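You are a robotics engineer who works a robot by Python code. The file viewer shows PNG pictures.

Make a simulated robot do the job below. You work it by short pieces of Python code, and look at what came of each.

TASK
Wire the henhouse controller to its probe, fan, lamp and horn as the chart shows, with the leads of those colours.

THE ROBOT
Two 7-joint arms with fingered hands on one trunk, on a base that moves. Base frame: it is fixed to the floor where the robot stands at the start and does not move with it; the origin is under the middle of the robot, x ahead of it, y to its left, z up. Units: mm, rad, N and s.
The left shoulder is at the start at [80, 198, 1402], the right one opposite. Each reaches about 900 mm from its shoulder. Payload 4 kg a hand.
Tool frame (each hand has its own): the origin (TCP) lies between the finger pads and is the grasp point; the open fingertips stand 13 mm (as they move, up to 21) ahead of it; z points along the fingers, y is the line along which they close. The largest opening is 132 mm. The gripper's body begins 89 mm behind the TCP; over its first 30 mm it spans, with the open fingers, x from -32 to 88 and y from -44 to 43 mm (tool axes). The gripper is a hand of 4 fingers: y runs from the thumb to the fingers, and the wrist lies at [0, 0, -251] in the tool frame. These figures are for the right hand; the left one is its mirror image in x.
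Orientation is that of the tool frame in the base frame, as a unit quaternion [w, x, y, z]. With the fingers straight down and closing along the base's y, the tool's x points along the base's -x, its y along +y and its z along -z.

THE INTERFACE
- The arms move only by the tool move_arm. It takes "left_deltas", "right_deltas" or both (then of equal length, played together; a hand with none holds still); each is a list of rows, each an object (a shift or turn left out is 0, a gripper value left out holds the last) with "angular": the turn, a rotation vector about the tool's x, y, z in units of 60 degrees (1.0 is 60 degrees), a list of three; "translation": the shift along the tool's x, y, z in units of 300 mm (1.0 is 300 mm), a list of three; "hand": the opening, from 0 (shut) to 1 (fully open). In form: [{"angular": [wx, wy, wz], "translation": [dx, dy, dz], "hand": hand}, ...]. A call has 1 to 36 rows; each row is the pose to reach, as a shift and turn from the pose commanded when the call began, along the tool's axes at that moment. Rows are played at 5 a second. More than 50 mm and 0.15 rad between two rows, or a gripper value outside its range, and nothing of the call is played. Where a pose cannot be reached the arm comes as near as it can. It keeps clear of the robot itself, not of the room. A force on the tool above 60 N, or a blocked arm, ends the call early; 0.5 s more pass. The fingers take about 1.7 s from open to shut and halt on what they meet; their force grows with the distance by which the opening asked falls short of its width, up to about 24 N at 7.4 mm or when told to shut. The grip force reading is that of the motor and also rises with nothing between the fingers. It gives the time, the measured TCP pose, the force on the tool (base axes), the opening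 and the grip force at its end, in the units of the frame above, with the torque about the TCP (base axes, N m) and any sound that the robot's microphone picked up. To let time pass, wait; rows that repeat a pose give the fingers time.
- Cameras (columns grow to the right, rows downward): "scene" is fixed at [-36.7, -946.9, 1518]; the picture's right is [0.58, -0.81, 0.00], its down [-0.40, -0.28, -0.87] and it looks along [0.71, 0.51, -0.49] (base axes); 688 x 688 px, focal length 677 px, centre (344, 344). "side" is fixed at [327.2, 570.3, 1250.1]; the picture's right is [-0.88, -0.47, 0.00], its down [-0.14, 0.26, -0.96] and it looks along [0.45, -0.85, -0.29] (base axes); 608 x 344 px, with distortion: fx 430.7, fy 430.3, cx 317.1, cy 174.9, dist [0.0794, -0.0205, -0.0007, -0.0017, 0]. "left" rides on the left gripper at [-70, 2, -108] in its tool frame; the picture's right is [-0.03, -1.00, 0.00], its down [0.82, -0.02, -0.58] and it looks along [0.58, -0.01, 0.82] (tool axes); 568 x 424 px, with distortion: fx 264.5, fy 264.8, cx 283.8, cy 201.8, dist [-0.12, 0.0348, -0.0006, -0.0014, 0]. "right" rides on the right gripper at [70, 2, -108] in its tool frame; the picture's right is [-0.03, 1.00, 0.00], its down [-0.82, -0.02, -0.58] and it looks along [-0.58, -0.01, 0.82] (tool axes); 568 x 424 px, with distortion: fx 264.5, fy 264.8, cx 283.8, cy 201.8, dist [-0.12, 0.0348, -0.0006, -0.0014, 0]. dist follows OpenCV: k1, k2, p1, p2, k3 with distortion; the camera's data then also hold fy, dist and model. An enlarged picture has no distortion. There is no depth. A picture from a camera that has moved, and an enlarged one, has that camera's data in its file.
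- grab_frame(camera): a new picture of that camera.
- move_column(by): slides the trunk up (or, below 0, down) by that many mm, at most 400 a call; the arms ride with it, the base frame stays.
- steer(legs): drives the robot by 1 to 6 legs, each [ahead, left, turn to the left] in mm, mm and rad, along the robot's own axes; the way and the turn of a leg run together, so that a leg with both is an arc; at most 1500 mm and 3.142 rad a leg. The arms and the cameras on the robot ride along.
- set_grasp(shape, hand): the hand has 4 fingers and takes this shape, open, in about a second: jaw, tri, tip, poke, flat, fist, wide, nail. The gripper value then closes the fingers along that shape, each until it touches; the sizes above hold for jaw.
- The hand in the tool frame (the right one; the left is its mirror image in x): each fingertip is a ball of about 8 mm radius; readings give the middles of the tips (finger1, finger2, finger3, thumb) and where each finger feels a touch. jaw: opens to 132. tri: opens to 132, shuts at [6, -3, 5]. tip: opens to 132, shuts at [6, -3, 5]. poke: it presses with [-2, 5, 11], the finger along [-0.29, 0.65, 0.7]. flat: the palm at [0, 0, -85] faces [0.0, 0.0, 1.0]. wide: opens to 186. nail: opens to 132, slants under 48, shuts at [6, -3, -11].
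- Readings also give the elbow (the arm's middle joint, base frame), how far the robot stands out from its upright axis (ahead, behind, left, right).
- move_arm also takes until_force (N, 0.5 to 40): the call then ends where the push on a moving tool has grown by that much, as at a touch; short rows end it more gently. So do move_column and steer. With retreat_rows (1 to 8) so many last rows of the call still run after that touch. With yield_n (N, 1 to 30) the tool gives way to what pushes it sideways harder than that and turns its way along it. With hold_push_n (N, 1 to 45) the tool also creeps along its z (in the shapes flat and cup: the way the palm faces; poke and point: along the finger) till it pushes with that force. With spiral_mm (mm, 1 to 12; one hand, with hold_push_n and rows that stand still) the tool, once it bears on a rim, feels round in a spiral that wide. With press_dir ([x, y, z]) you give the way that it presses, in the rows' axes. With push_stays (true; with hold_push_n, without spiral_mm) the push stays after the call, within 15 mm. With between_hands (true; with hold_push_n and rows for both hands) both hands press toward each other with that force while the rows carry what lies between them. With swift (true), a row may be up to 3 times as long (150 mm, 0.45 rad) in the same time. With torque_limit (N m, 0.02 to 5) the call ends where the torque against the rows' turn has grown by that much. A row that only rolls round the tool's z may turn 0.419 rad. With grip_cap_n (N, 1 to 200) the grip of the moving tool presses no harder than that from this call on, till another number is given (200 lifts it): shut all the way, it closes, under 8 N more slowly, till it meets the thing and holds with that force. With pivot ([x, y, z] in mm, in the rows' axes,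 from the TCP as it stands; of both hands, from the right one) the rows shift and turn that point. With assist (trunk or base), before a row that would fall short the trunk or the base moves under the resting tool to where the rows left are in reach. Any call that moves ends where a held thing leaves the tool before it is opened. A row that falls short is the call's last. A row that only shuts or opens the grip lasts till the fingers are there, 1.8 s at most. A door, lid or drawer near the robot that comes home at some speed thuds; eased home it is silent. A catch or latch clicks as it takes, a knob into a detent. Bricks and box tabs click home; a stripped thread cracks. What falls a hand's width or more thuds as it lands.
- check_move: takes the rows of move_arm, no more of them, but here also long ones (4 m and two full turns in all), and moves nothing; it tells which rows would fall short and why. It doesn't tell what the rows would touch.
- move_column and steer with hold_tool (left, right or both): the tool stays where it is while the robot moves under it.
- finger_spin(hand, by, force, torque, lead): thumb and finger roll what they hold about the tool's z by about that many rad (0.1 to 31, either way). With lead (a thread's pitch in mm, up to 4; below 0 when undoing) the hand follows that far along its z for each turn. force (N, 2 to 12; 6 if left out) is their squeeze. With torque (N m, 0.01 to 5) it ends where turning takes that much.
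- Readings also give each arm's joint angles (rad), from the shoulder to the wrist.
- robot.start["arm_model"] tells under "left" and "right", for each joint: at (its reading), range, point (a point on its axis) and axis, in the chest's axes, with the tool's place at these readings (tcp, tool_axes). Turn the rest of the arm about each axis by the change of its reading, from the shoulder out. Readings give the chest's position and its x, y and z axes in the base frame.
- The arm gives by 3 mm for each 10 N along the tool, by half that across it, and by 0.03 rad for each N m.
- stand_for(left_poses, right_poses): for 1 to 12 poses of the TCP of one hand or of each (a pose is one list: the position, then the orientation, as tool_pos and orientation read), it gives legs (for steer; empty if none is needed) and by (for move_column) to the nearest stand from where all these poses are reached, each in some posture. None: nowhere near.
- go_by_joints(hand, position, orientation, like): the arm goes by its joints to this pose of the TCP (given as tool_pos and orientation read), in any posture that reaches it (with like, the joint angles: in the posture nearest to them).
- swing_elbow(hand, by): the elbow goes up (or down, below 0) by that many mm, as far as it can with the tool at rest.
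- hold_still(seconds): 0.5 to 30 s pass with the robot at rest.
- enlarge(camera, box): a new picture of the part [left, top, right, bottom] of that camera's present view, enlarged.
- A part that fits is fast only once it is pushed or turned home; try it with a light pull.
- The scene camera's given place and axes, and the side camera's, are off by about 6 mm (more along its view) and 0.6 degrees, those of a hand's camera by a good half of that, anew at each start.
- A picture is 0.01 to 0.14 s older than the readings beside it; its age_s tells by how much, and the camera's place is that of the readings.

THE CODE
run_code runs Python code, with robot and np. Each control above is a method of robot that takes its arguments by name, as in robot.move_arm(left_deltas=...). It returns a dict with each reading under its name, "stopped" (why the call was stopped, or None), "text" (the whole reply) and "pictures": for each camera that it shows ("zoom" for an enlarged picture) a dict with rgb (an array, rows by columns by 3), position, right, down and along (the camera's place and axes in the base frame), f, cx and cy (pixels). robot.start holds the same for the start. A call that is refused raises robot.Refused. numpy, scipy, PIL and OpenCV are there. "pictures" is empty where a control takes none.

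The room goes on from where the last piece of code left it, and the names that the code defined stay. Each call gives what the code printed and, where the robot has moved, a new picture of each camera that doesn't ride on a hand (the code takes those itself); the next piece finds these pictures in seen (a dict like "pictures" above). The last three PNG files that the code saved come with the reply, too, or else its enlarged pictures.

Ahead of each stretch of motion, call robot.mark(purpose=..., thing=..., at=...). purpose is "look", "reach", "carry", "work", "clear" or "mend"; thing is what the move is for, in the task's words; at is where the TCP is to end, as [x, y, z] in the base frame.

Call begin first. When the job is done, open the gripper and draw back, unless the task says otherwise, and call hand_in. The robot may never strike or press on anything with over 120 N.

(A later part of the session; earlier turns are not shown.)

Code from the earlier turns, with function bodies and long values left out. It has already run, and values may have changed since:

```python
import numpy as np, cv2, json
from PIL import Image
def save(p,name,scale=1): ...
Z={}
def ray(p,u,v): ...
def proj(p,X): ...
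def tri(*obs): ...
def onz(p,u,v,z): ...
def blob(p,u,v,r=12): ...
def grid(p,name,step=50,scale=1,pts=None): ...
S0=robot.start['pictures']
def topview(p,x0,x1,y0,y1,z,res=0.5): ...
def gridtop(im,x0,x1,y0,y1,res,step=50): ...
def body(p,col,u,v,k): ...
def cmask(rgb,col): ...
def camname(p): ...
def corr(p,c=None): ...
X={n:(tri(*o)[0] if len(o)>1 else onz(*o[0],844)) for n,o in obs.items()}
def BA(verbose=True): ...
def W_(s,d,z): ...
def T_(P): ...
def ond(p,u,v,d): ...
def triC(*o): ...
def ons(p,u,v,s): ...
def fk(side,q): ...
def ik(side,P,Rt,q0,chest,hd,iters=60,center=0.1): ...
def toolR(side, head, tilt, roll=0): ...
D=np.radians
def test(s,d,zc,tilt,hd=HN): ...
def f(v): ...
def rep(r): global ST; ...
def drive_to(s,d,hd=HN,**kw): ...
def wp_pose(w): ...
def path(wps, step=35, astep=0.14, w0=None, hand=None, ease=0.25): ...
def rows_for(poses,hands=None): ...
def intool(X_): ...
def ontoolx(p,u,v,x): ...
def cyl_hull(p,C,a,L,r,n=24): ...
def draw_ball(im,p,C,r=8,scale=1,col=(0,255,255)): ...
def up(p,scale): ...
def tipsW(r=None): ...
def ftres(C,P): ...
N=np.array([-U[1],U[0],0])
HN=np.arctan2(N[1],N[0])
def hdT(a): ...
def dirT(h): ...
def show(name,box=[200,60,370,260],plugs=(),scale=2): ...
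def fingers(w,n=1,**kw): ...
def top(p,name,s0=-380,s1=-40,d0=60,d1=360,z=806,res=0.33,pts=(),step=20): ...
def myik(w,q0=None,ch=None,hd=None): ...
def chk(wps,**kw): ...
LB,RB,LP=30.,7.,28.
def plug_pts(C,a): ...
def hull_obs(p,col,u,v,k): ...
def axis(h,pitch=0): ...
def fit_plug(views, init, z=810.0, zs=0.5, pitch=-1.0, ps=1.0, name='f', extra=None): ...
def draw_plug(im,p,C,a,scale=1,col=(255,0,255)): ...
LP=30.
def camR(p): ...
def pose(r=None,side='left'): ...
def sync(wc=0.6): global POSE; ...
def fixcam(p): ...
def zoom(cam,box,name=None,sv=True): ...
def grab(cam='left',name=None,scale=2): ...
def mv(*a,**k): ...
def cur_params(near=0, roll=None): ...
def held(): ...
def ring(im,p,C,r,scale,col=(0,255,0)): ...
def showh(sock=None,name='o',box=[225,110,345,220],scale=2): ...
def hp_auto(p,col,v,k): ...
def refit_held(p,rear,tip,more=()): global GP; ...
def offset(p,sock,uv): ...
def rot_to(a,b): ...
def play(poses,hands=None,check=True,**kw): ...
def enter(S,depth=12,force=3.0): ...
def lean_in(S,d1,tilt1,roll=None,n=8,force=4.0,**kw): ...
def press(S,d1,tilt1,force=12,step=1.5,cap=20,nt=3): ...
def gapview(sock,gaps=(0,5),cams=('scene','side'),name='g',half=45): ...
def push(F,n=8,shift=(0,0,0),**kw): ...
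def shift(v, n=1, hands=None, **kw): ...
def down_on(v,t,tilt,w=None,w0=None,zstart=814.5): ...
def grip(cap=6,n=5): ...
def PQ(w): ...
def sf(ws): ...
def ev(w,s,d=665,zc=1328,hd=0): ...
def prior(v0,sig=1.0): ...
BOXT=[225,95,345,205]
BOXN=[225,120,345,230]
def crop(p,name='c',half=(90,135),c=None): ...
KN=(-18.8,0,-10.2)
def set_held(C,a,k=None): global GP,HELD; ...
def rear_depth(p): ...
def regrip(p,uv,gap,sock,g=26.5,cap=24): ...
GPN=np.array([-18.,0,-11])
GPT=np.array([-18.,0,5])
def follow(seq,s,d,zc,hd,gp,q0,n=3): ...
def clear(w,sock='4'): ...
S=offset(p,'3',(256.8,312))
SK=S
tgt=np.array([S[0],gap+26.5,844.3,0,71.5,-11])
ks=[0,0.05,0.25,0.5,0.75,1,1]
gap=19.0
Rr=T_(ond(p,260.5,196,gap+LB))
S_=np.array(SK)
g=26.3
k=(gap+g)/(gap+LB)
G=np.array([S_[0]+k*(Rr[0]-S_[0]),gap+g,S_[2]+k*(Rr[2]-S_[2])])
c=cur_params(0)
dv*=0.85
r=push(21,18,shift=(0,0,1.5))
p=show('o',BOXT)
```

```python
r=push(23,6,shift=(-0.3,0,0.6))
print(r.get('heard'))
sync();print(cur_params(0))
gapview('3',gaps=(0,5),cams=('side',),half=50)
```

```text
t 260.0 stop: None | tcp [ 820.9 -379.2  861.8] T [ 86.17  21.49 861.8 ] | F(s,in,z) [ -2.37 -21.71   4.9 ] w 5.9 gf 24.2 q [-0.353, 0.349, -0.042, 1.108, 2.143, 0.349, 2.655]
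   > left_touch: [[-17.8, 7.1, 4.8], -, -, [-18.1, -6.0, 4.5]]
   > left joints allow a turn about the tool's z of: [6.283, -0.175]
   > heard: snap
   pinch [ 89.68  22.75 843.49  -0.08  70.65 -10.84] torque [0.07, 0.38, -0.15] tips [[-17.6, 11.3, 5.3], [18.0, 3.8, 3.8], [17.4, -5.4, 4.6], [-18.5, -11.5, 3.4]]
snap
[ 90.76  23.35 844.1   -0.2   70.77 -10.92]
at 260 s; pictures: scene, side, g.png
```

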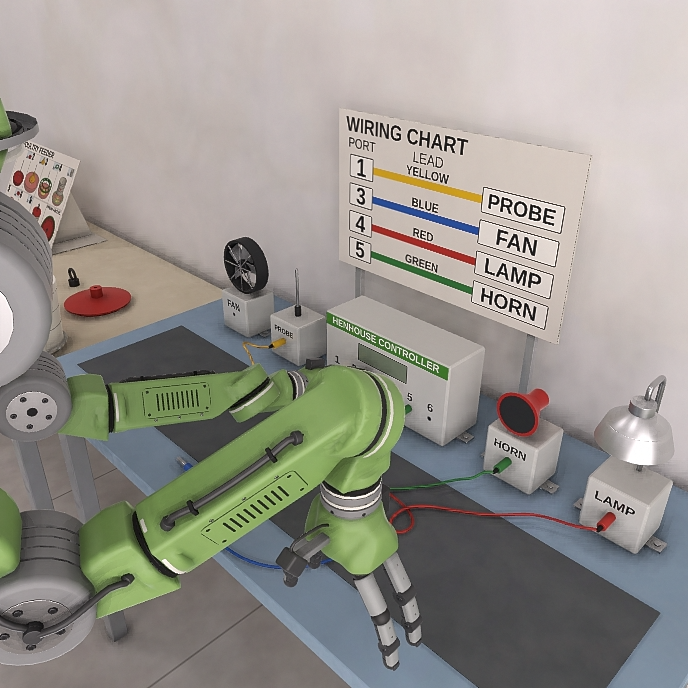

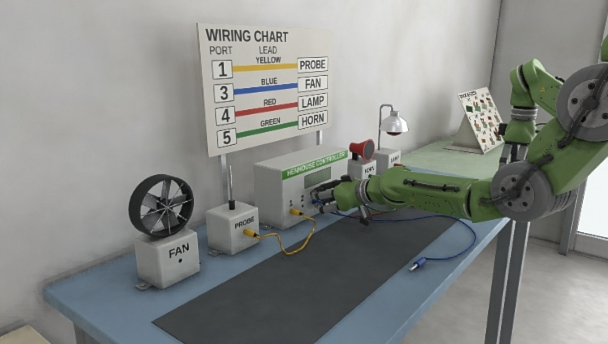

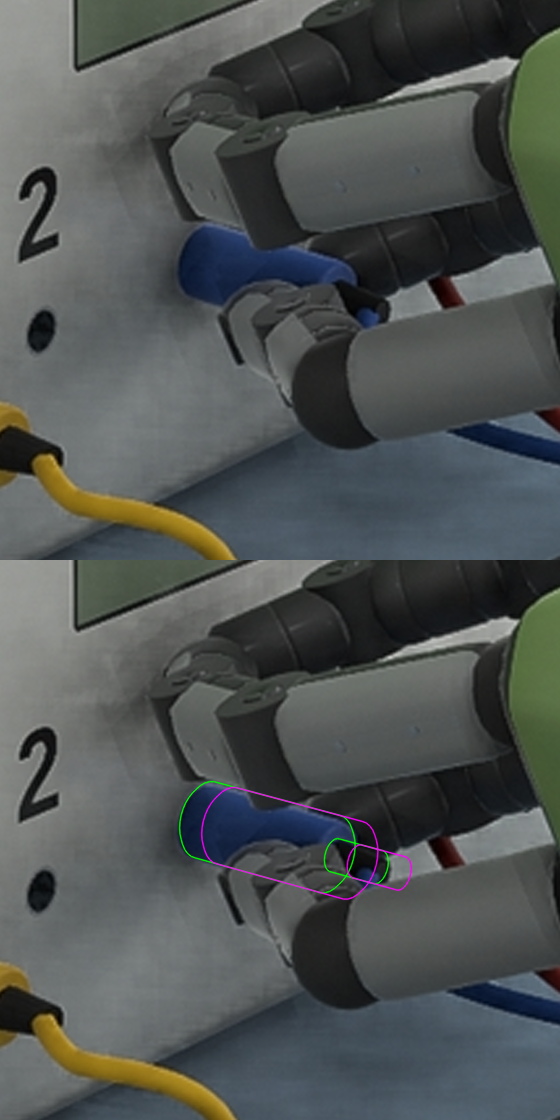

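```python
P,Rm=pose()
robot.mark(purpose='work',thing='blue plug in port 3',at=(P-N*2).tolist())
r=shift((0,18,0),4)
gapview('3',gaps=(0,5),cams=('side',),half=50)
q=corr(S0['side']);c=proj(q,W_(18,344,810))
p=zoom('side',[c[0]-51,c[1]-29,c[0]+51,c[1]+29],'bs',False)
im=up(p,2);draw_plug(im,corr(p),W_(17.5,343.6,807.8),axis(88,0),2);Image.fromarray(im).save('bs.png')
top(grab('side'),'t',-380,600,0,420,res=0.8,step=40)
for (s,d,hd) in [(-60,700,2),(-100,700,2),(-140,700,2),(-100,740,2),(-140,740,2),(-180,740,2),(-60,720,12),(-100,720,12)]:
    print((s,d,hd),[round(float(follow([[-326.9,90,853,0,46,rl],[-326.9,66,845.4,0,46,rl],[-326.9,44,845.4,0,46,rl],[-326.9,44,845.4,0,71,rl],[-326.9,20,845.4,0,71,rl]],s,d,1330,hd,GPN,[0,0,0.35,1.3,2.3,1.2,1.4])[0]),2) for rl in (5,15,25)])
```

```text
t 261.1 stop: None | tcp [ 818.7 -379.   864.4] T [ 86.35  23.7  864.4 ] | F(s,in,z) [-0.38  7.54 -3.4 ] w 5.5 gf 24.0 q [-0.361, 0.307, -0.03, 1.164, 2.121, 0.367, 2.669]
   > left_touch: [[-18.2, 7.1, 4.8], -, -, [-17.7, -7.1, 4.8]]
   > left joints allow a turn about the tool's z of: [6.283, -0.349]
   pinch [ 89.91  24.7  846.09  -0.04  71.4  -11.01] torque [0.06, -0.15, 0.0] tips [[-17.6, 11.3, 5.3], [18.0, 3.8, 3.8], [17.4, -5.4, 4.6], [-17.6, -11.1, 4.9]]
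(-60, 700, 2) [-1.03, -0.45, 0.17]
(-100, 700, 2) [-0.41, 0.15, 0.46]
(-140, 700, 2) [0.08, 0.34, 0.58]
(-100, 740, 2) [-0.38, 0.17, 0.48]
(-140, 740, 2) [0.07, 0.34, 0.54]
(-180, 740, 2) [0.21, 0.44, 0.53]
(-60, 720, 12) [-0.86, -0.15, 0.36]
(-100, 720, 12) [-0.21, 0.23, 0.51]
at 261 s; pictures: scene, side, g.png, bs.png, t.png
```

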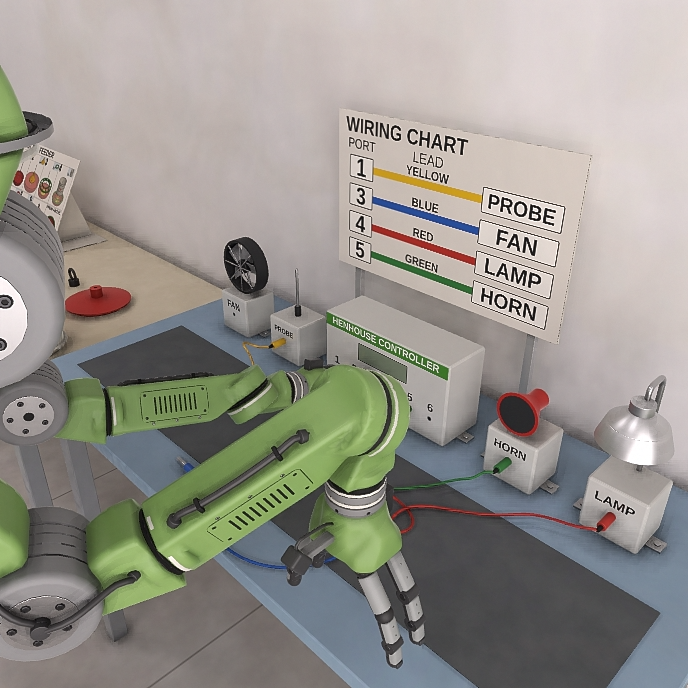

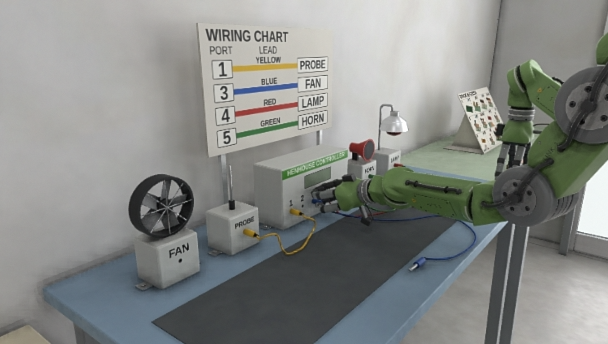

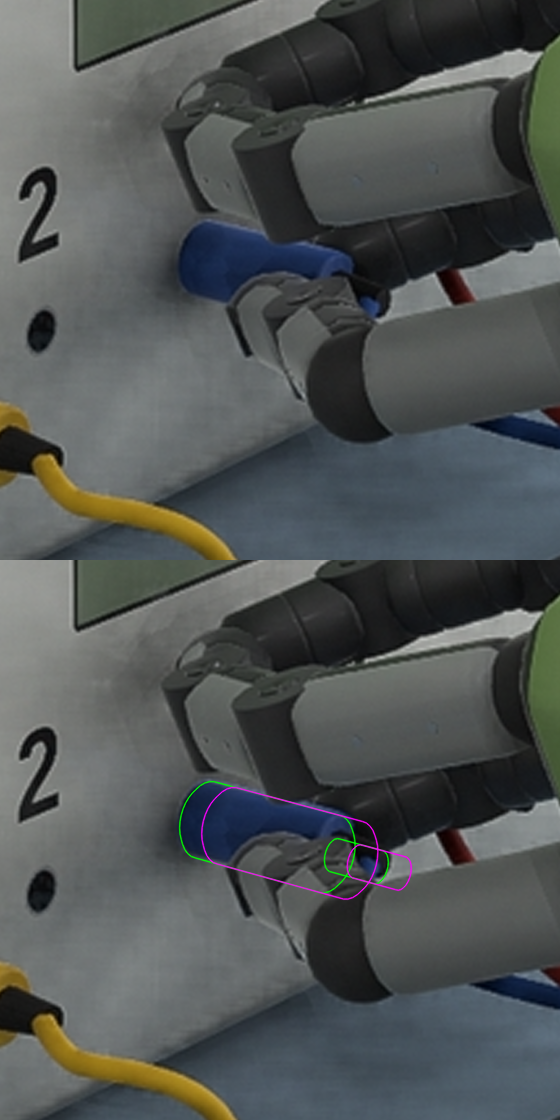

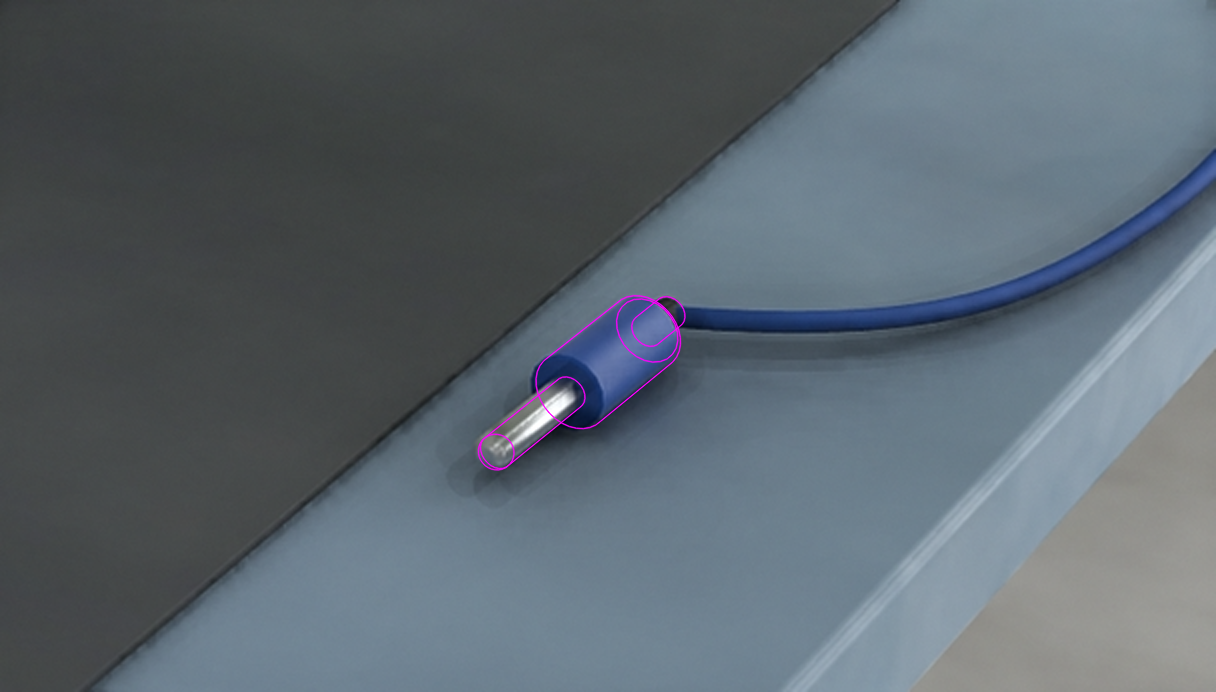

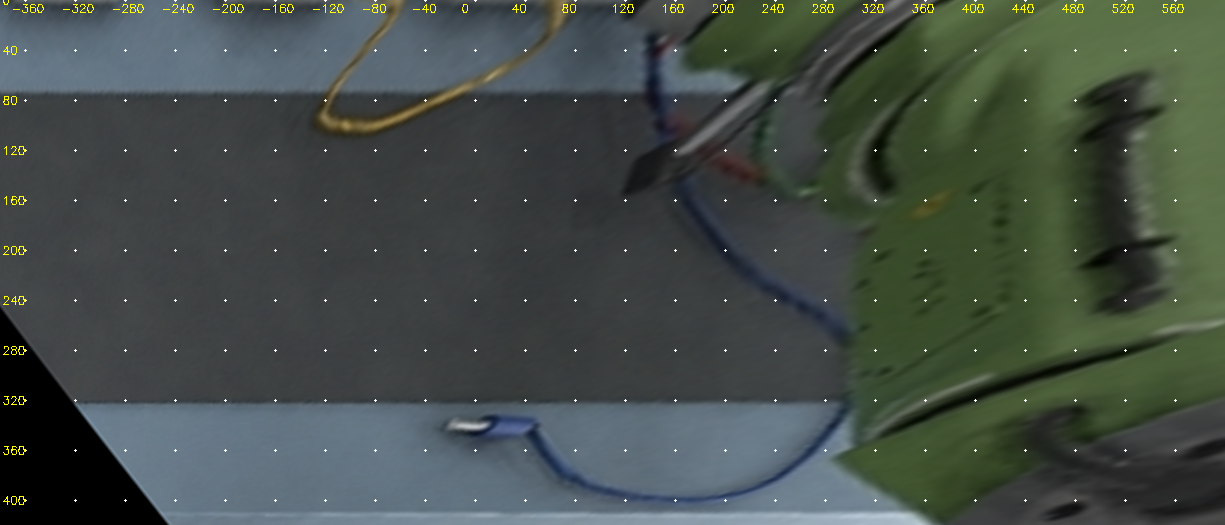

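```python
wps=[[86,38,869,0,65,-9],[78,88,892,8,55,-4],[58,180,905,36,46,0]]
robot.mark(purpose='clear',thing='blue plug in port 3',at=wp_pose(wps[-1])[0].tolist())
fingers(21,grip_cap_n=6)
mv(wps)
THING='blue lead, second plug'
GP=GPN.copy();KK=KN
vB2=np.array([17.0,343.4,807.8,88,0]);g=vB2[:3]-16*dirT(88)
wps=[[38,305,878,68,45,0],[g[0],g[1],835,82,44.5,0]]
sync();chk(wps+[[g[0]-4,g[1],809,85,44.5,0]])
robot.mark(purpose='reach',thing=THING,at=wp_pose(wps[-1])[0].tolist())
rep(robot.set_grasp(shape='nail',hand='left'))
mv(wps,hand=(1,20/132),step=20,astep=0.11)
sync();p=show('pre',[150,0,420,220],plugs=[(W_(*vB2[:3]),axis(88,0))])
```

```text
t 263.4 stop: None | tcp [ 815.5 -378.9  865.5] T [ 86.79  26.87 865.5 ] | F(s,in,z) [-1.32 -0.02  0.5 ] w 20.4 gf 0.1 q [-0.361, 0.307, -0.028, 1.161, 2.129, 0.368, 2.66]
   > left joints allow a turn about the tool's z of: [6.283, -0.349]
   tips [[-17.6, 19.3, 5.7], [18.2, 18.1, 5.6], [17.9, -17.8, 4.8], [-17.5, -19.4, 6.0]]
t 266.0 stop: None | tcp [ 675.  -319.2  920.8] T [ 51.68 175.43 920.8 ] | F(s,in,z) [-0.05  0.3  -0.3 ] w 20.6 gf 0.1 q [-0.602, 0.054, 0.405, 1.447, 1.81, 1.883, 2.042]
   > left joints allow a turn about the tool's z of: [5.411, -0.873]
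   pinch [ 56.92 182.72 904.42  35.67  45.76  -0.04] rows 8
8 every row is in reach
t 266.9 stop: None | tcp [ 675.1 -319.2  920.9] T [ 51.66 175.33 920.9 ] | F(s,in,z) [-0.56  0.31 -0.4 ] w 124.2 gf 0.2 q [-0.602, 0.054, 0.405, 1.447, 1.81, 1.883, 2.042]
t 269.7 stop: None | tcp [ 518.1 -253.   840.1] T [ 12.92 341.26 840.1 ] | F(s,in,z) [-0.1  -0.02 -0.1 ] w 20.9 gf 0.0 q [-0.726, -0.038, 0.447, 1.264, 1.206, 2.763, 2.285]
   > left joints allow a turn about the tool's z of: [5.934, -0.698]
   pinch [ 33.24 343.97 835.12  82.43  45.07   0.13] rows 11
at 270 s; pictures: scene, side, pre.png
```

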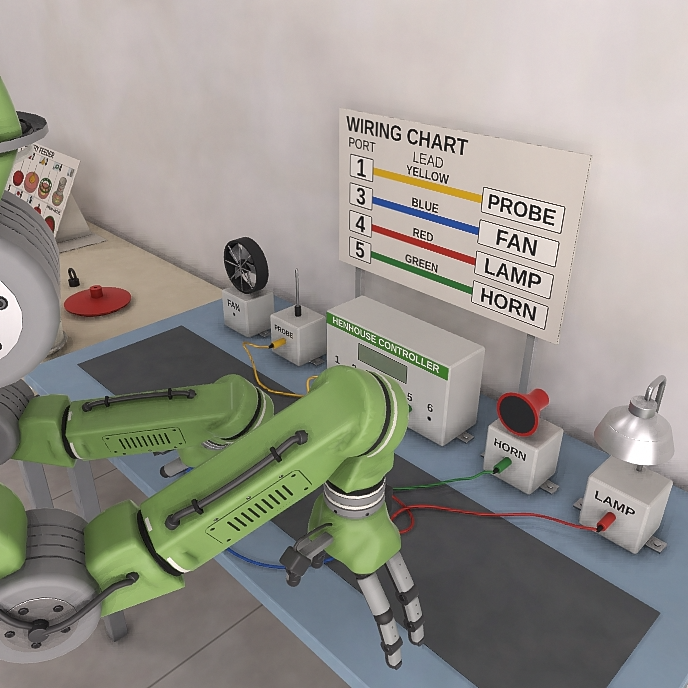

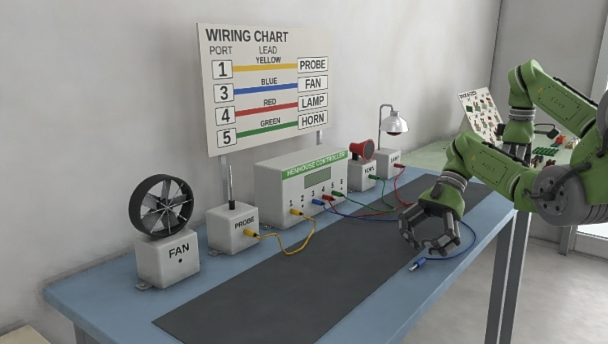

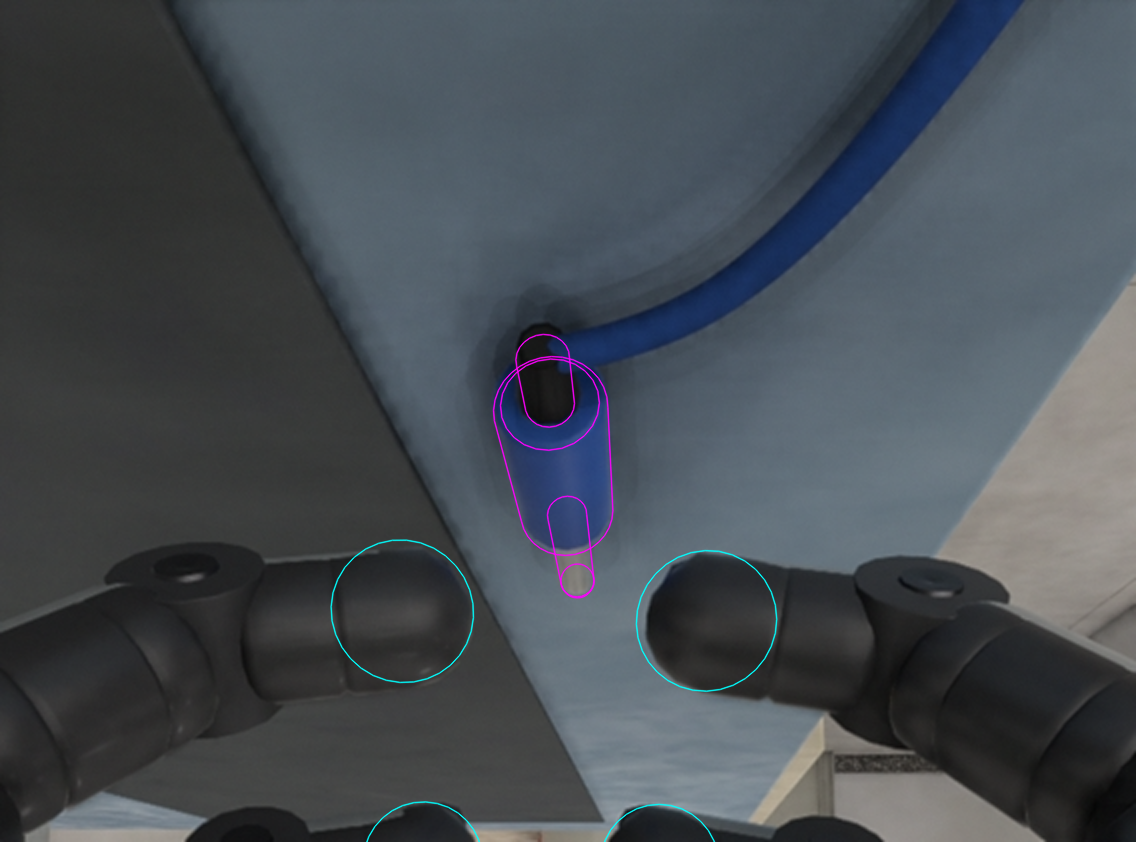

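```python
p=Z['pre']
v=fit_plug([(p,None,{'rear':np.array([274.5,198.7]),'tip':np.array([288.5,289.5])},1)],(vB2[0],vB2[1],88),z=807.8,pitch=-0.3,ps=0.7,zs=0.3,extra=prior((vB2[0],vB2[1],88),2.0))
hub=ontoolx(p,187/2,568/2,-27.5);rim=ontoolx(p,187/2,542/2,-27);print(hub,rim)
for name,pt in (('rim',rim),('nail',np.array([-22.8,14.2,-3.1]))):
    P,Rm=wp_pose([28,343,809,86,45,0]);print(name,T_(P+Rm@pt))
print(T_(onz(p,300/2,250/2,803)),T_(onz(p,440/2,510/2,803)))
```

```text
plug [ 18.04 343.57 807.79  88.03   0.13] cost 0.4
[-27.5   35.13 -22.2 ] [-27.    37.8  -14.23]
rim [ 39.26 305.9  804.92]
nail [ 26.8  328.68 800.02]
[ 62.21 321.53 803.  ] [  7.1  321.63 803.  ]
at 270 s; pictures: f.png
```

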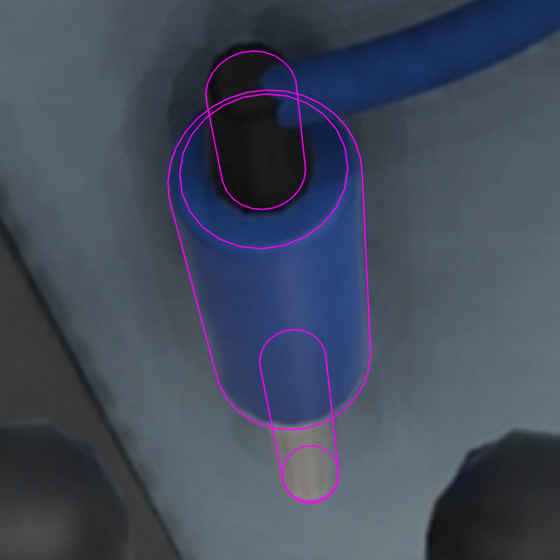

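```python
vB2=v;h=86.;tilt=45.;g=np.array(v[:3])-11.5*dirT(v[3])+0.5*dirT(v[3]+90)
robot.mark(purpose='reach',thing=THING,at=wp_pose([g[0],g[1],809,h,tilt,-2])[0].tolist())
sync();c=cur_params(h);z0=v[2]+1.8;ws=[]
for k in (1/3,2/3,1):
    kl=min(1,k*1.6);t=np.array([g[0],g[1],0,h,tilt,-2]);w=c+kl*(t-c);w[2]=c[2]+k*(z0+6-c[2]);ws.append(w)
for z in np.arange(z0+4,z0-5,-1.5): ws.append([g[0],g[1],z,h,tilt,-2])
play([wp_pose(x) for x in ws],until_force=3.0)
sync();c=cur_params(h);print('at',c,'along',((c[:3]-v[:3])@dirT(v[3])).round(1),'across',((c[:3]-v[:3])@dirT(v[3]+90)).round(1))
p=show('o',BOXN,plugs=[(W_(*v[:3]),axis(v[3],v[4]))])
```

```text
t 272.3 stop: stopped in row 9 (left hand): the force on the tool changed by as much as was asked; the commanded pose now lies on the row's line, as far along as the tool got | tcp [ 517.  -250.   815.8] T [ 10.15 342.85 815.8 ] | F(s,in,z) [ 0.59 -0.51  0.3 ] w 19.5 gf 0.0 q [-0.714, 0.03, 0.304, 1.281, 1.326, 2.658, 2.482]
   > left_touch: [-, -, -, [-23.2, -13.2, -3.8]]
   > left joints allow a turn about the tool's z of: [6.109, -0.524]
   > stopped in row 9 (left hand): the force on the tool changed by as much as was asked; the commanded pose now lies on the row's line, as far along as the tool got
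   pinch [ 30.64 344.13 810.95  86.02  44.72  -1.74] torque [-0.03, 0.01, 0.01] tips [[-18.5, 18.1, -10.7], [17.5, 17.0, -11.6], [17.5, -18.3, -11.3], [-18.0, -17.6, -10.8]]
at [ 29.98 344.88 809.82  85.95  44.69  -1.77] along -12.0 across 0.9
at 272 s; pictures: scene, side, o.png
```

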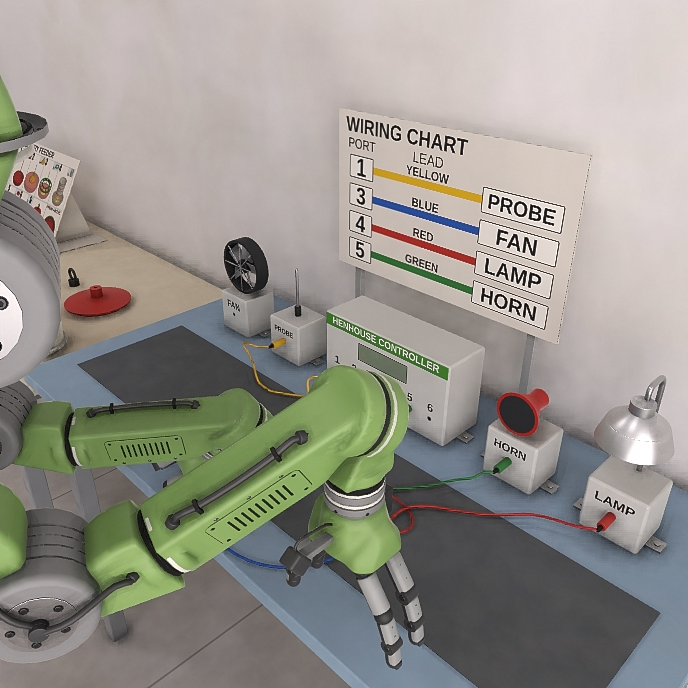

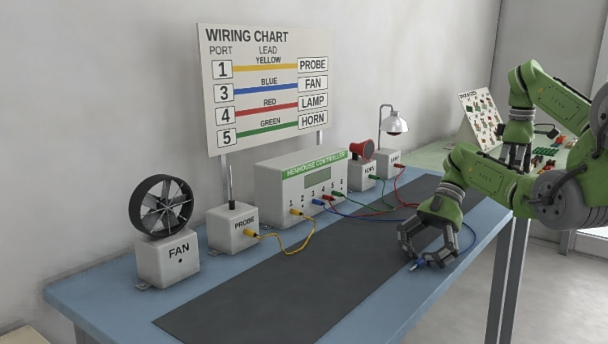

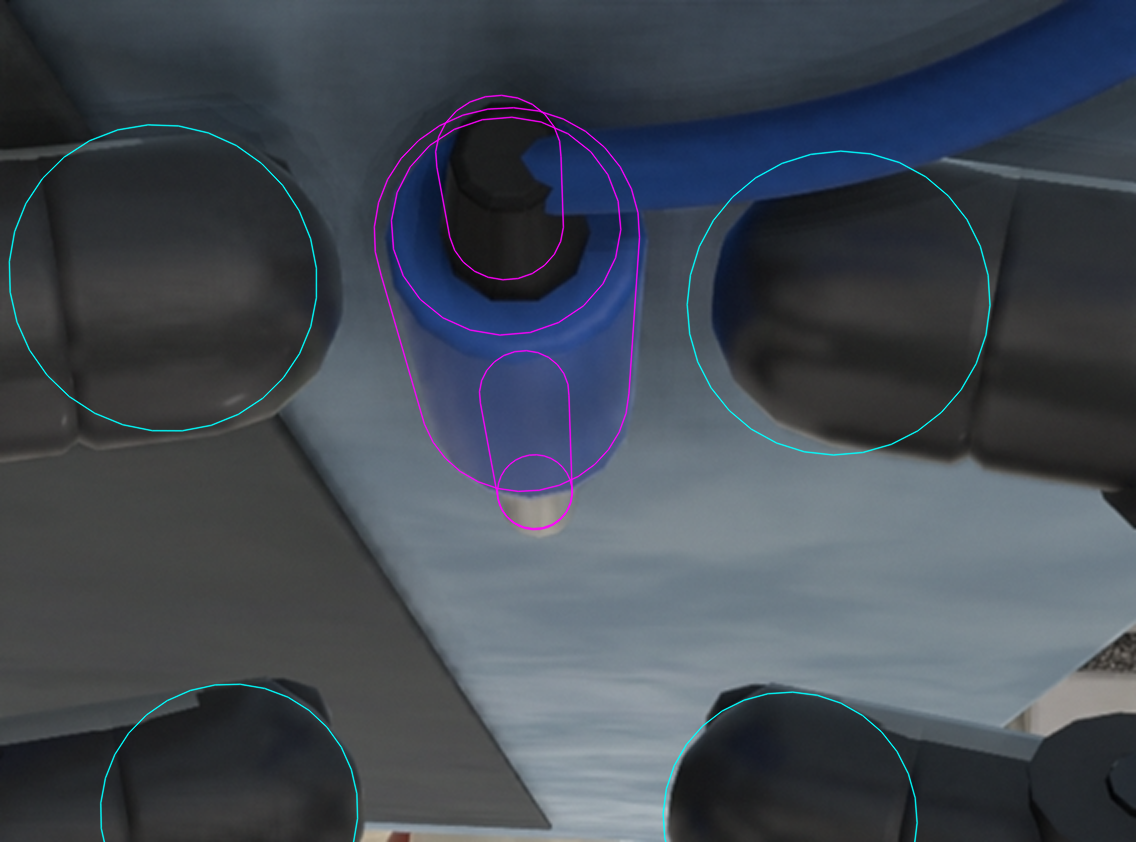

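```python
grip(6)
sync();c=cur_params(86)
Cc=np.array(c[:3])+11.6*dirT(c[3]);set_held(W_(Cc[0],Cc[1],c[2]-1.3),axis(c[3],0))
sF=T_(X['fan']);fin=[sF[0],68.5,846,0,45,18]
robot.mark(purpose='carry',thing='blue plug to the fan',at=wp_pose(fin)[0].tolist())
mv([[c[0],c[1]-2,830,c[3]-4,45,-1],[15,305,862,66,45,0],[0,268,870,52,45,2]],step=28,astep=0.11)
drive_to(-140,720,HN+D(2))
sync();print(cur_params(50))
p=showh(None,'o',BOXN)
top(grab('side'),'t',-380,600,0,420,res=0.8,step=40);
```

```text
t 273.8 stop: None | tcp [ 516.9 -249.9  815.5] T [ 10.07 342.96 815.5 ] | F(s,in,z) [-0.11 -0.53  1.2 ] w 5.6 gf 3.5 q [-0.714, 0.03, 0.302, 1.281, 1.33, 2.655, 2.485]
   > left_touch: [[-19.1, 6.5, -9.6], -, -, [-19.0, -7.8, -9.7]]
   > left joints allow a turn about the tool's z of: [6.109, -0.524]
   tips [[-18.3, 12.6, -11.3], [18.4, 7.3, -11.2], [18.1, -5.4, -11.5], [-17.6, -14.1, -10.7]]
held [-18.92  -0.04 -10.08] [0.71 0.   0.7 ] g 26.6 lean 44.7
t 275.8 stop: None | tcp [ 608.2 -238.2  875.3] T [-16.88 254.95 875.3 ] | F(s,in,z) [ 0.19 -1.69 -0.4 ] w 5.0 gf 3.2 q [-0.59, -0.093, 0.356, 1.56, 1.635, 2.096, 2.154]
   > left_touch: [[-19.4, 5.9, -10.1], -, -, [-18.3, -7.5, -9.9]]
   > left joints allow a turn about the tool's z of: [5.585, -0.873]
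   pinch [ -0.84 267.71 869.02  52.09  45.08   1.53] rows 7
t 277.9 stop: None | tcp [682.1  24.7 875.7] T [-288.48  226.51  875.7 ] | F(s,in,z) [ 0.84 -0.16 -0.4 ] w 5.0 gf 2.7 q [-0.588, -0.091, 0.356, 1.56, 1.637, 2.093, 2.157]
   > left_touch: [[-18.8, 6.1, -10.0], -, -, [-19.0, -7.7, -9.9]]
base [-139.31  716.36    0.  ] 2.1599884667279134
[-271.68  239.18  869.24   52.39   45.11    1.64]
at 278 s; pictures: scene, side, o.png, t.png
```

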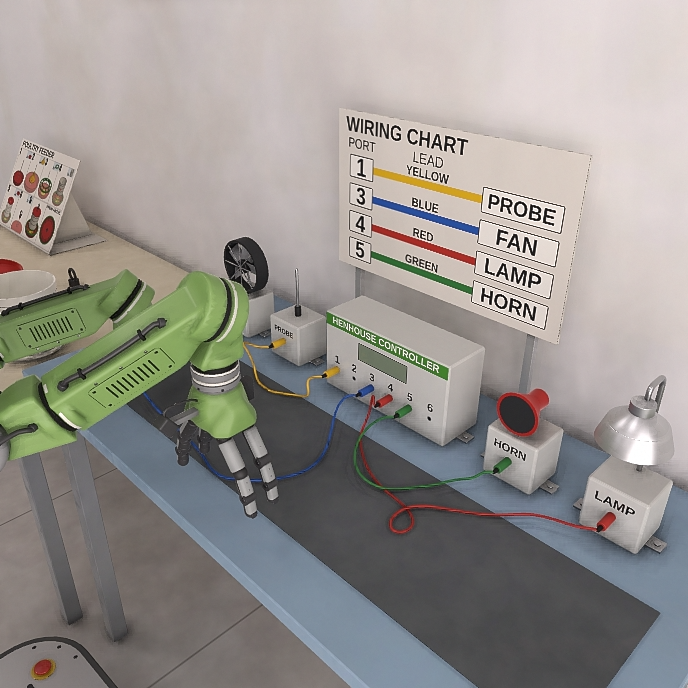

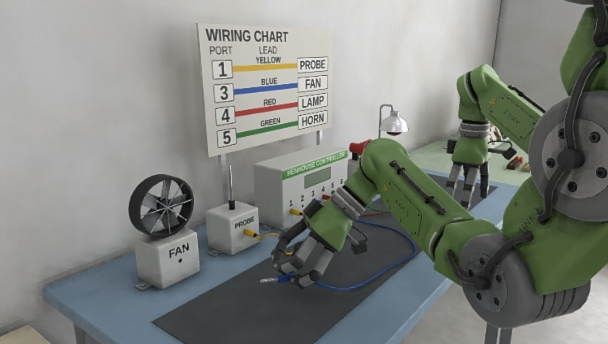

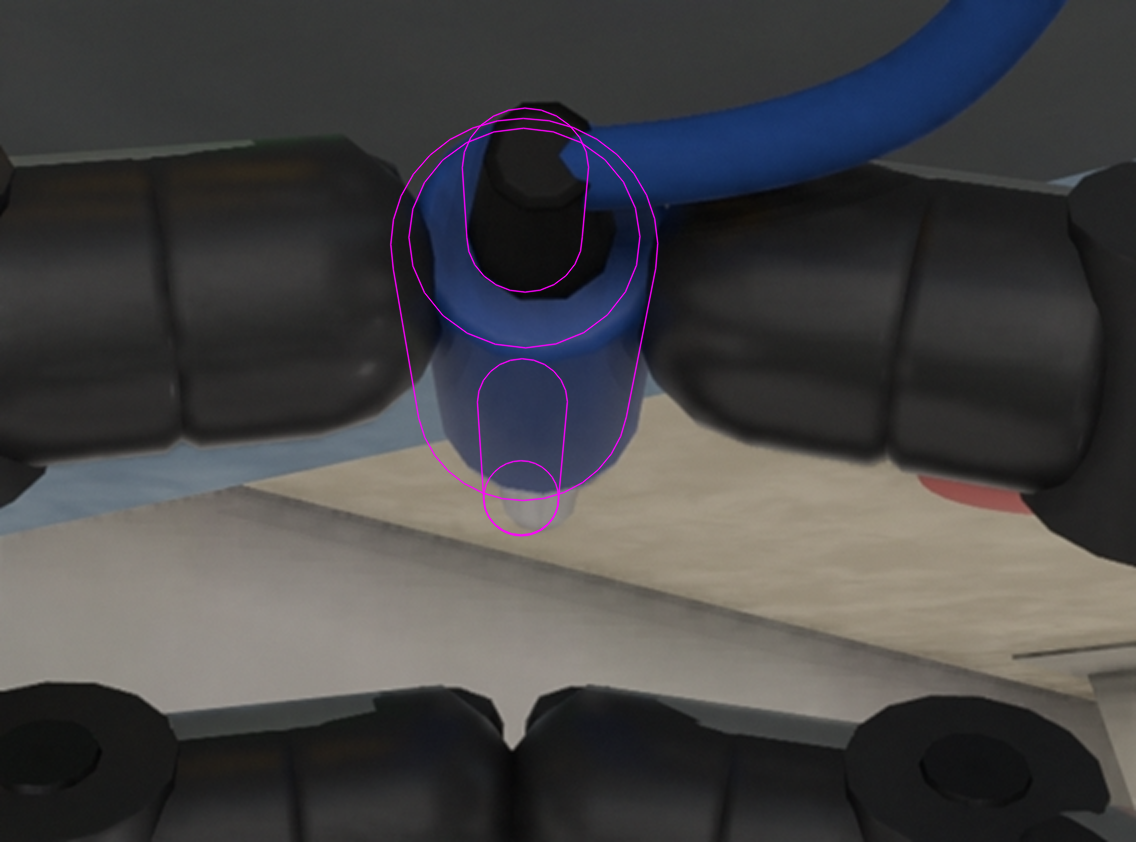

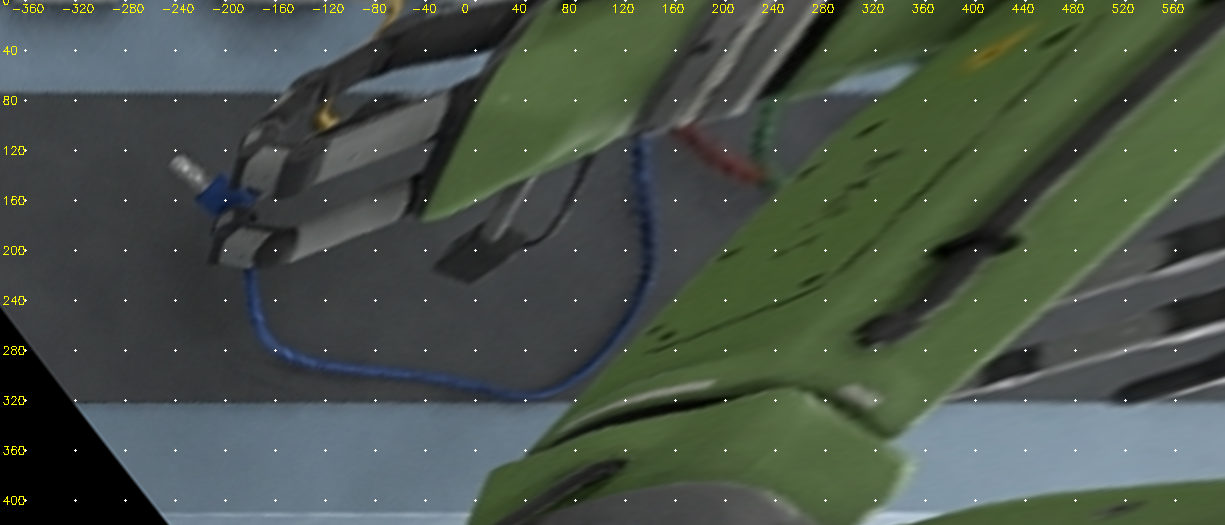

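```python
wps=[[-308,165,866,22,45,9],[-325,95,853,2,45,17],fin]
chk(wps+[[sF[0],44,845.5,0,45,18],[sF[0],44,845.5,0,71.5,20],[sF[0],19,845.5,0,71.5,20]])
robot.mark(purpose='carry',thing='blue plug to the fan',at=wp_pose(fin)[0].tolist())
mv(wps,step=28,astep=0.11)
sync()
p=showh('fan','o',BOXN);crop(p)
gapview('fan',gaps=(41,),cams=('side',),half=110)
```

```text
14 every row is in reach
t 281.3 stop: None | tcp [865.1  30.8 851.7] T [-325.4    47.17  851.7 ] | F(s,in,z) [ 0.43 -0.13  0.  ] w 5.0 gf 2.8 q [-0.201, 0.138, 0.234, 1.318, 2.421, 1.119, 1.417]
   > left_touch: [[-19.3, 5.4, -10.1], -, -, [-19.0, -6.5, -9.5]]
   > left joints allow a turn about the tool's z of: [4.538, -1.571]
   pinch [-327.28   67.69  845.8     0.2    44.91   17.9 ] rows 11
at 281 s; pictures: scene, side, o.png, c.png, g.png
```

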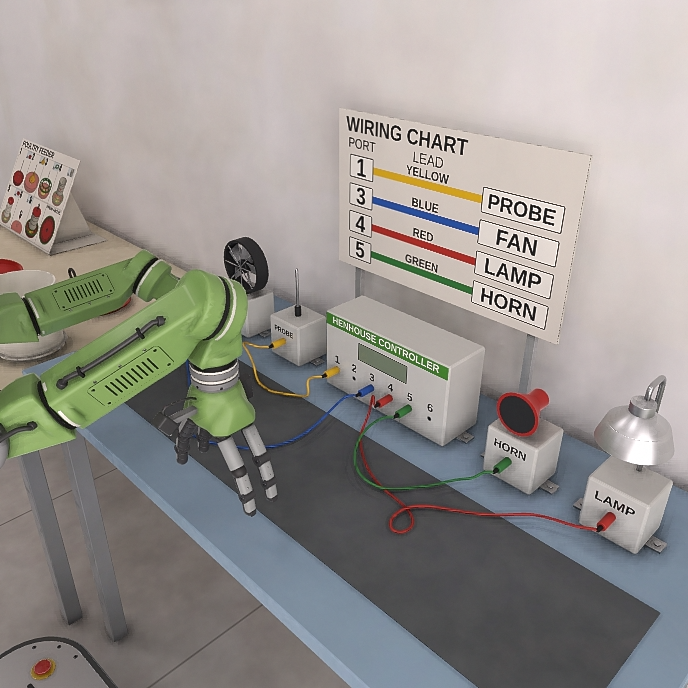

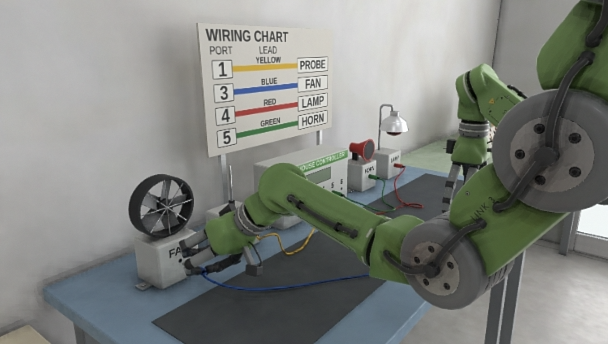

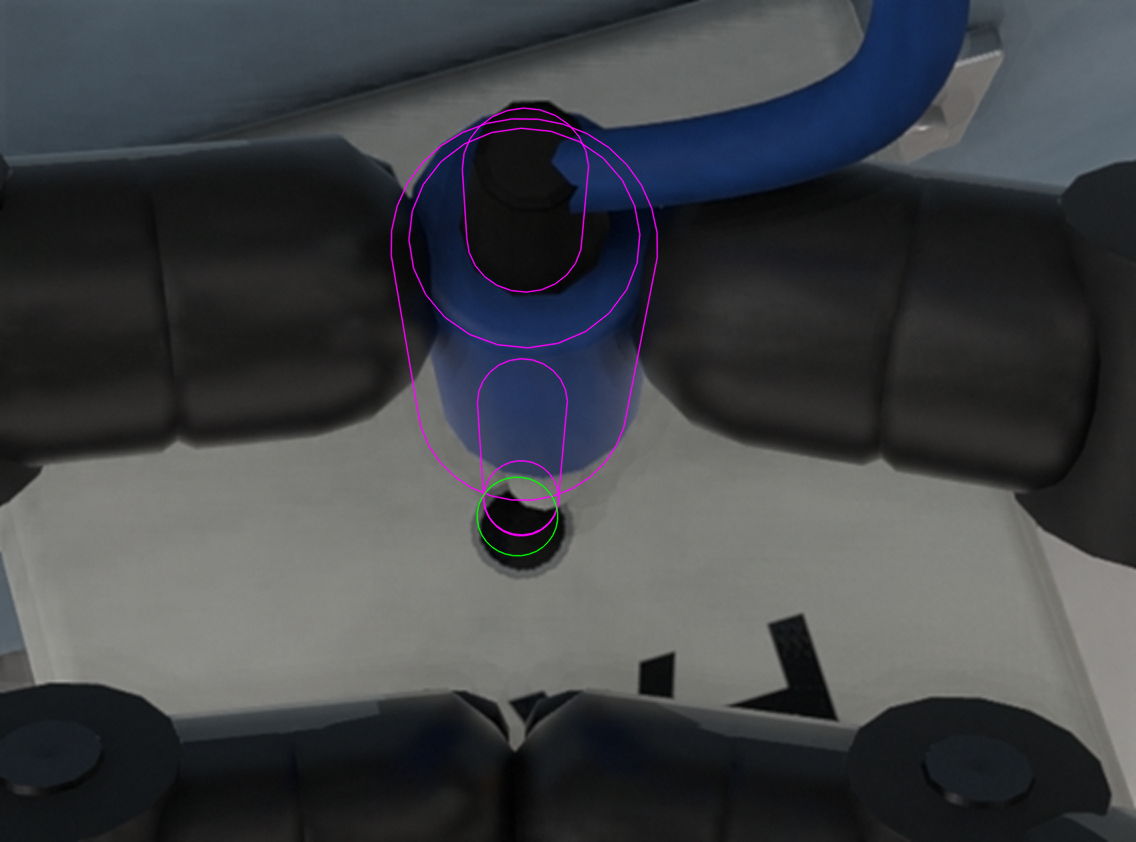

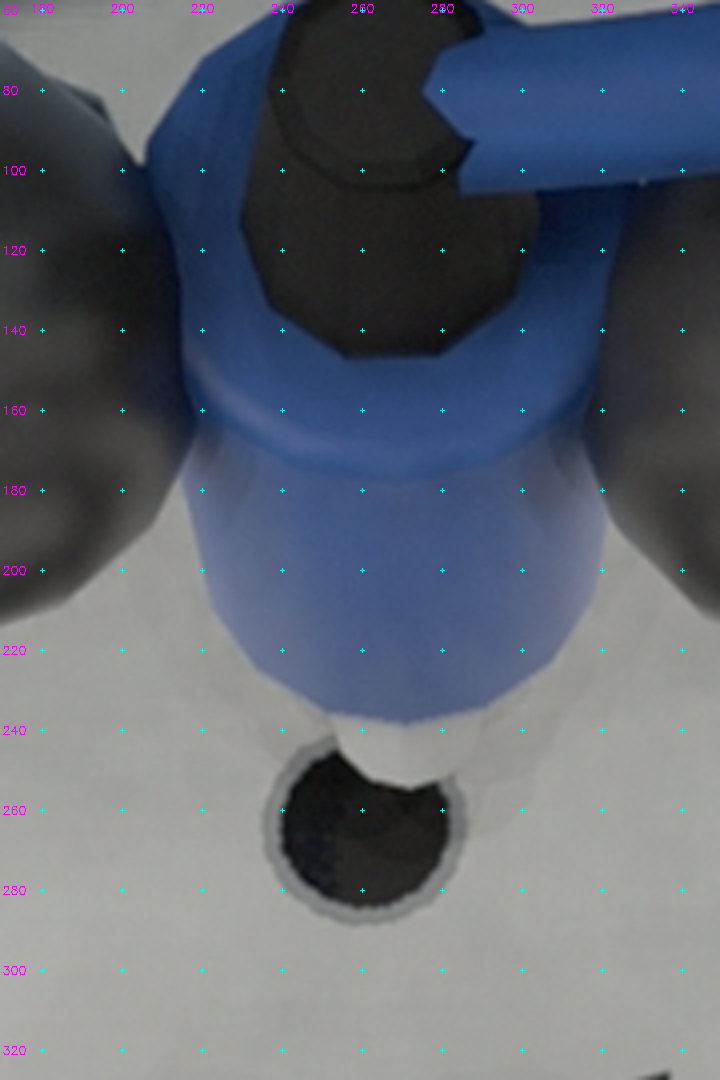

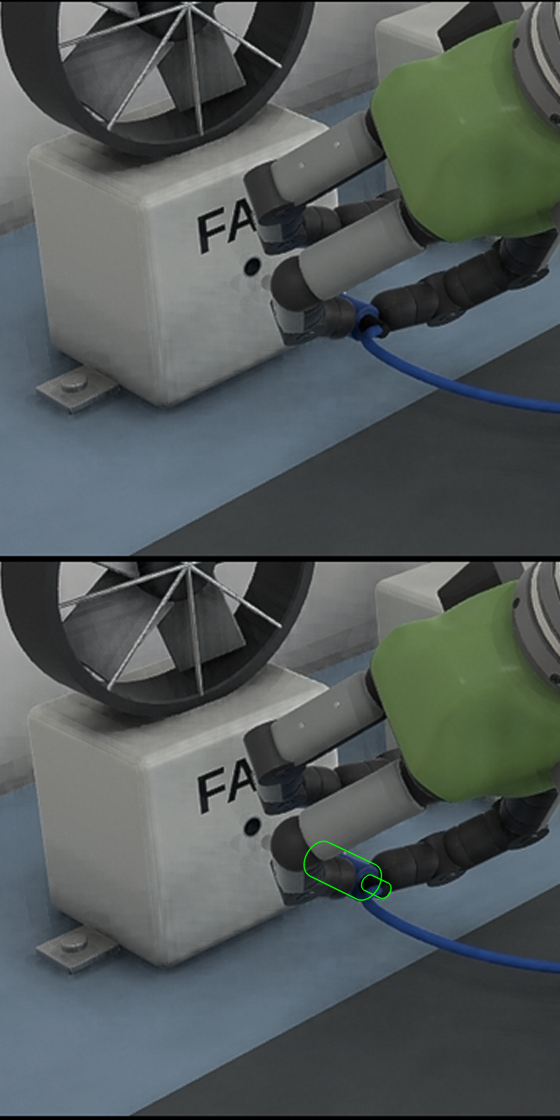

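```python
p=Z['o']
refit_held(p,np.array([267.3,114.3]),np.array([272.,235.8]))
S=offset(p,'fan',(260.7,264.2));SK=S
robot.mark(purpose='work',thing='blue plug into the fan',at=wp_pose([S[0],25,S[2],0,72,20])[0].tolist())
r=enter(S,depth=11.5)
sync();c=cur_params(0);print(c);p=showh('fan','o0',BOXN)
depth=HELD['g']+LP-c[1];print('depth',depth)
if depth>7:
    r=lean_in([S[0],0,S[2]],c[1],71.5,roll=20,n=7,force=6)
    sync();print(cur_params(0));p=show('o',BOXN)
    gapview('fan',gaps=(0,20),cams=('side',),half=55)
```

```text
refit [ 0.19  1.12 -0.56  1.84 -0.95]
held [-19.31  -0.68  -9.73] [ 0.69 -0.02  0.72] g 26.7 lean 46.4
socket seen [-326.98    0.    846.67] map [-326.91   -0.12  845.41] tip [-329.22   10.31  845.49] plug heading,pitch 1.8 -1.0
t 283.4 stop: None | tcp [887.2  26.7 852.2] T [-325.09   24.7   852.2 ] | F(s,in,z) [ 0.59 -0.51 -0.1 ] w 5.1 gf 3.2 q [-0.183, 0.197, 0.213, 1.255, 2.466, 1.047, 1.405]
   > left_touch: [[-19.4, 6.5, -10.0], -, -, [-18.9, -7.0, -10.0]]
   > left joints allow a turn about the tool's z of: [4.538, -1.571]
   pinch [-328.37   45.03  845.57   -1.21   46.15   17.82] torque [0.01, 0.03, 0.01] tips [[-18.3, 12.6, -11.3], [18.5, 5.7, -11.7], [18.1, -5.4, -11.5], [-18.3, -13.1, -10.8]]
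[-327.51   45.9   845.38   -1.31   46.13   17.78]
depth 10.749813264943235
t 285.4 stop: None | tcp [881.3  24.8 861.3] T [-322.22   30.19  861.3 ] | F(s,in,z) [-0.57 -0.81 -0.7 ] w 4.9 gf 3.8 q [-0.14, 0.098, 0.042, 1.325, 2.311, 0.314, 1.913]
   > left_touch: [[-19.8, 6.7, -9.0], -, -, [-19.3, -7.7, -9.6]]
   > left joints allow a turn about the tool's z of: [6.283, -1.047]
   pinch [-328.52   45.4   847.25   -1.53   71.48   20.16] torque [-0.01, 0.04, -0.01] tips [[-18.3, 12.6, -11.3], [18.5, 5.7, -11.7], [18.1, -5.4, -11.5], [-18.3, -13.1, -10.8]]
[-327.89   46.22  846.19   -1.56   71.5    20.13]
at 285 s; pictures: scene, side, o0.png, o.png, g.png
```

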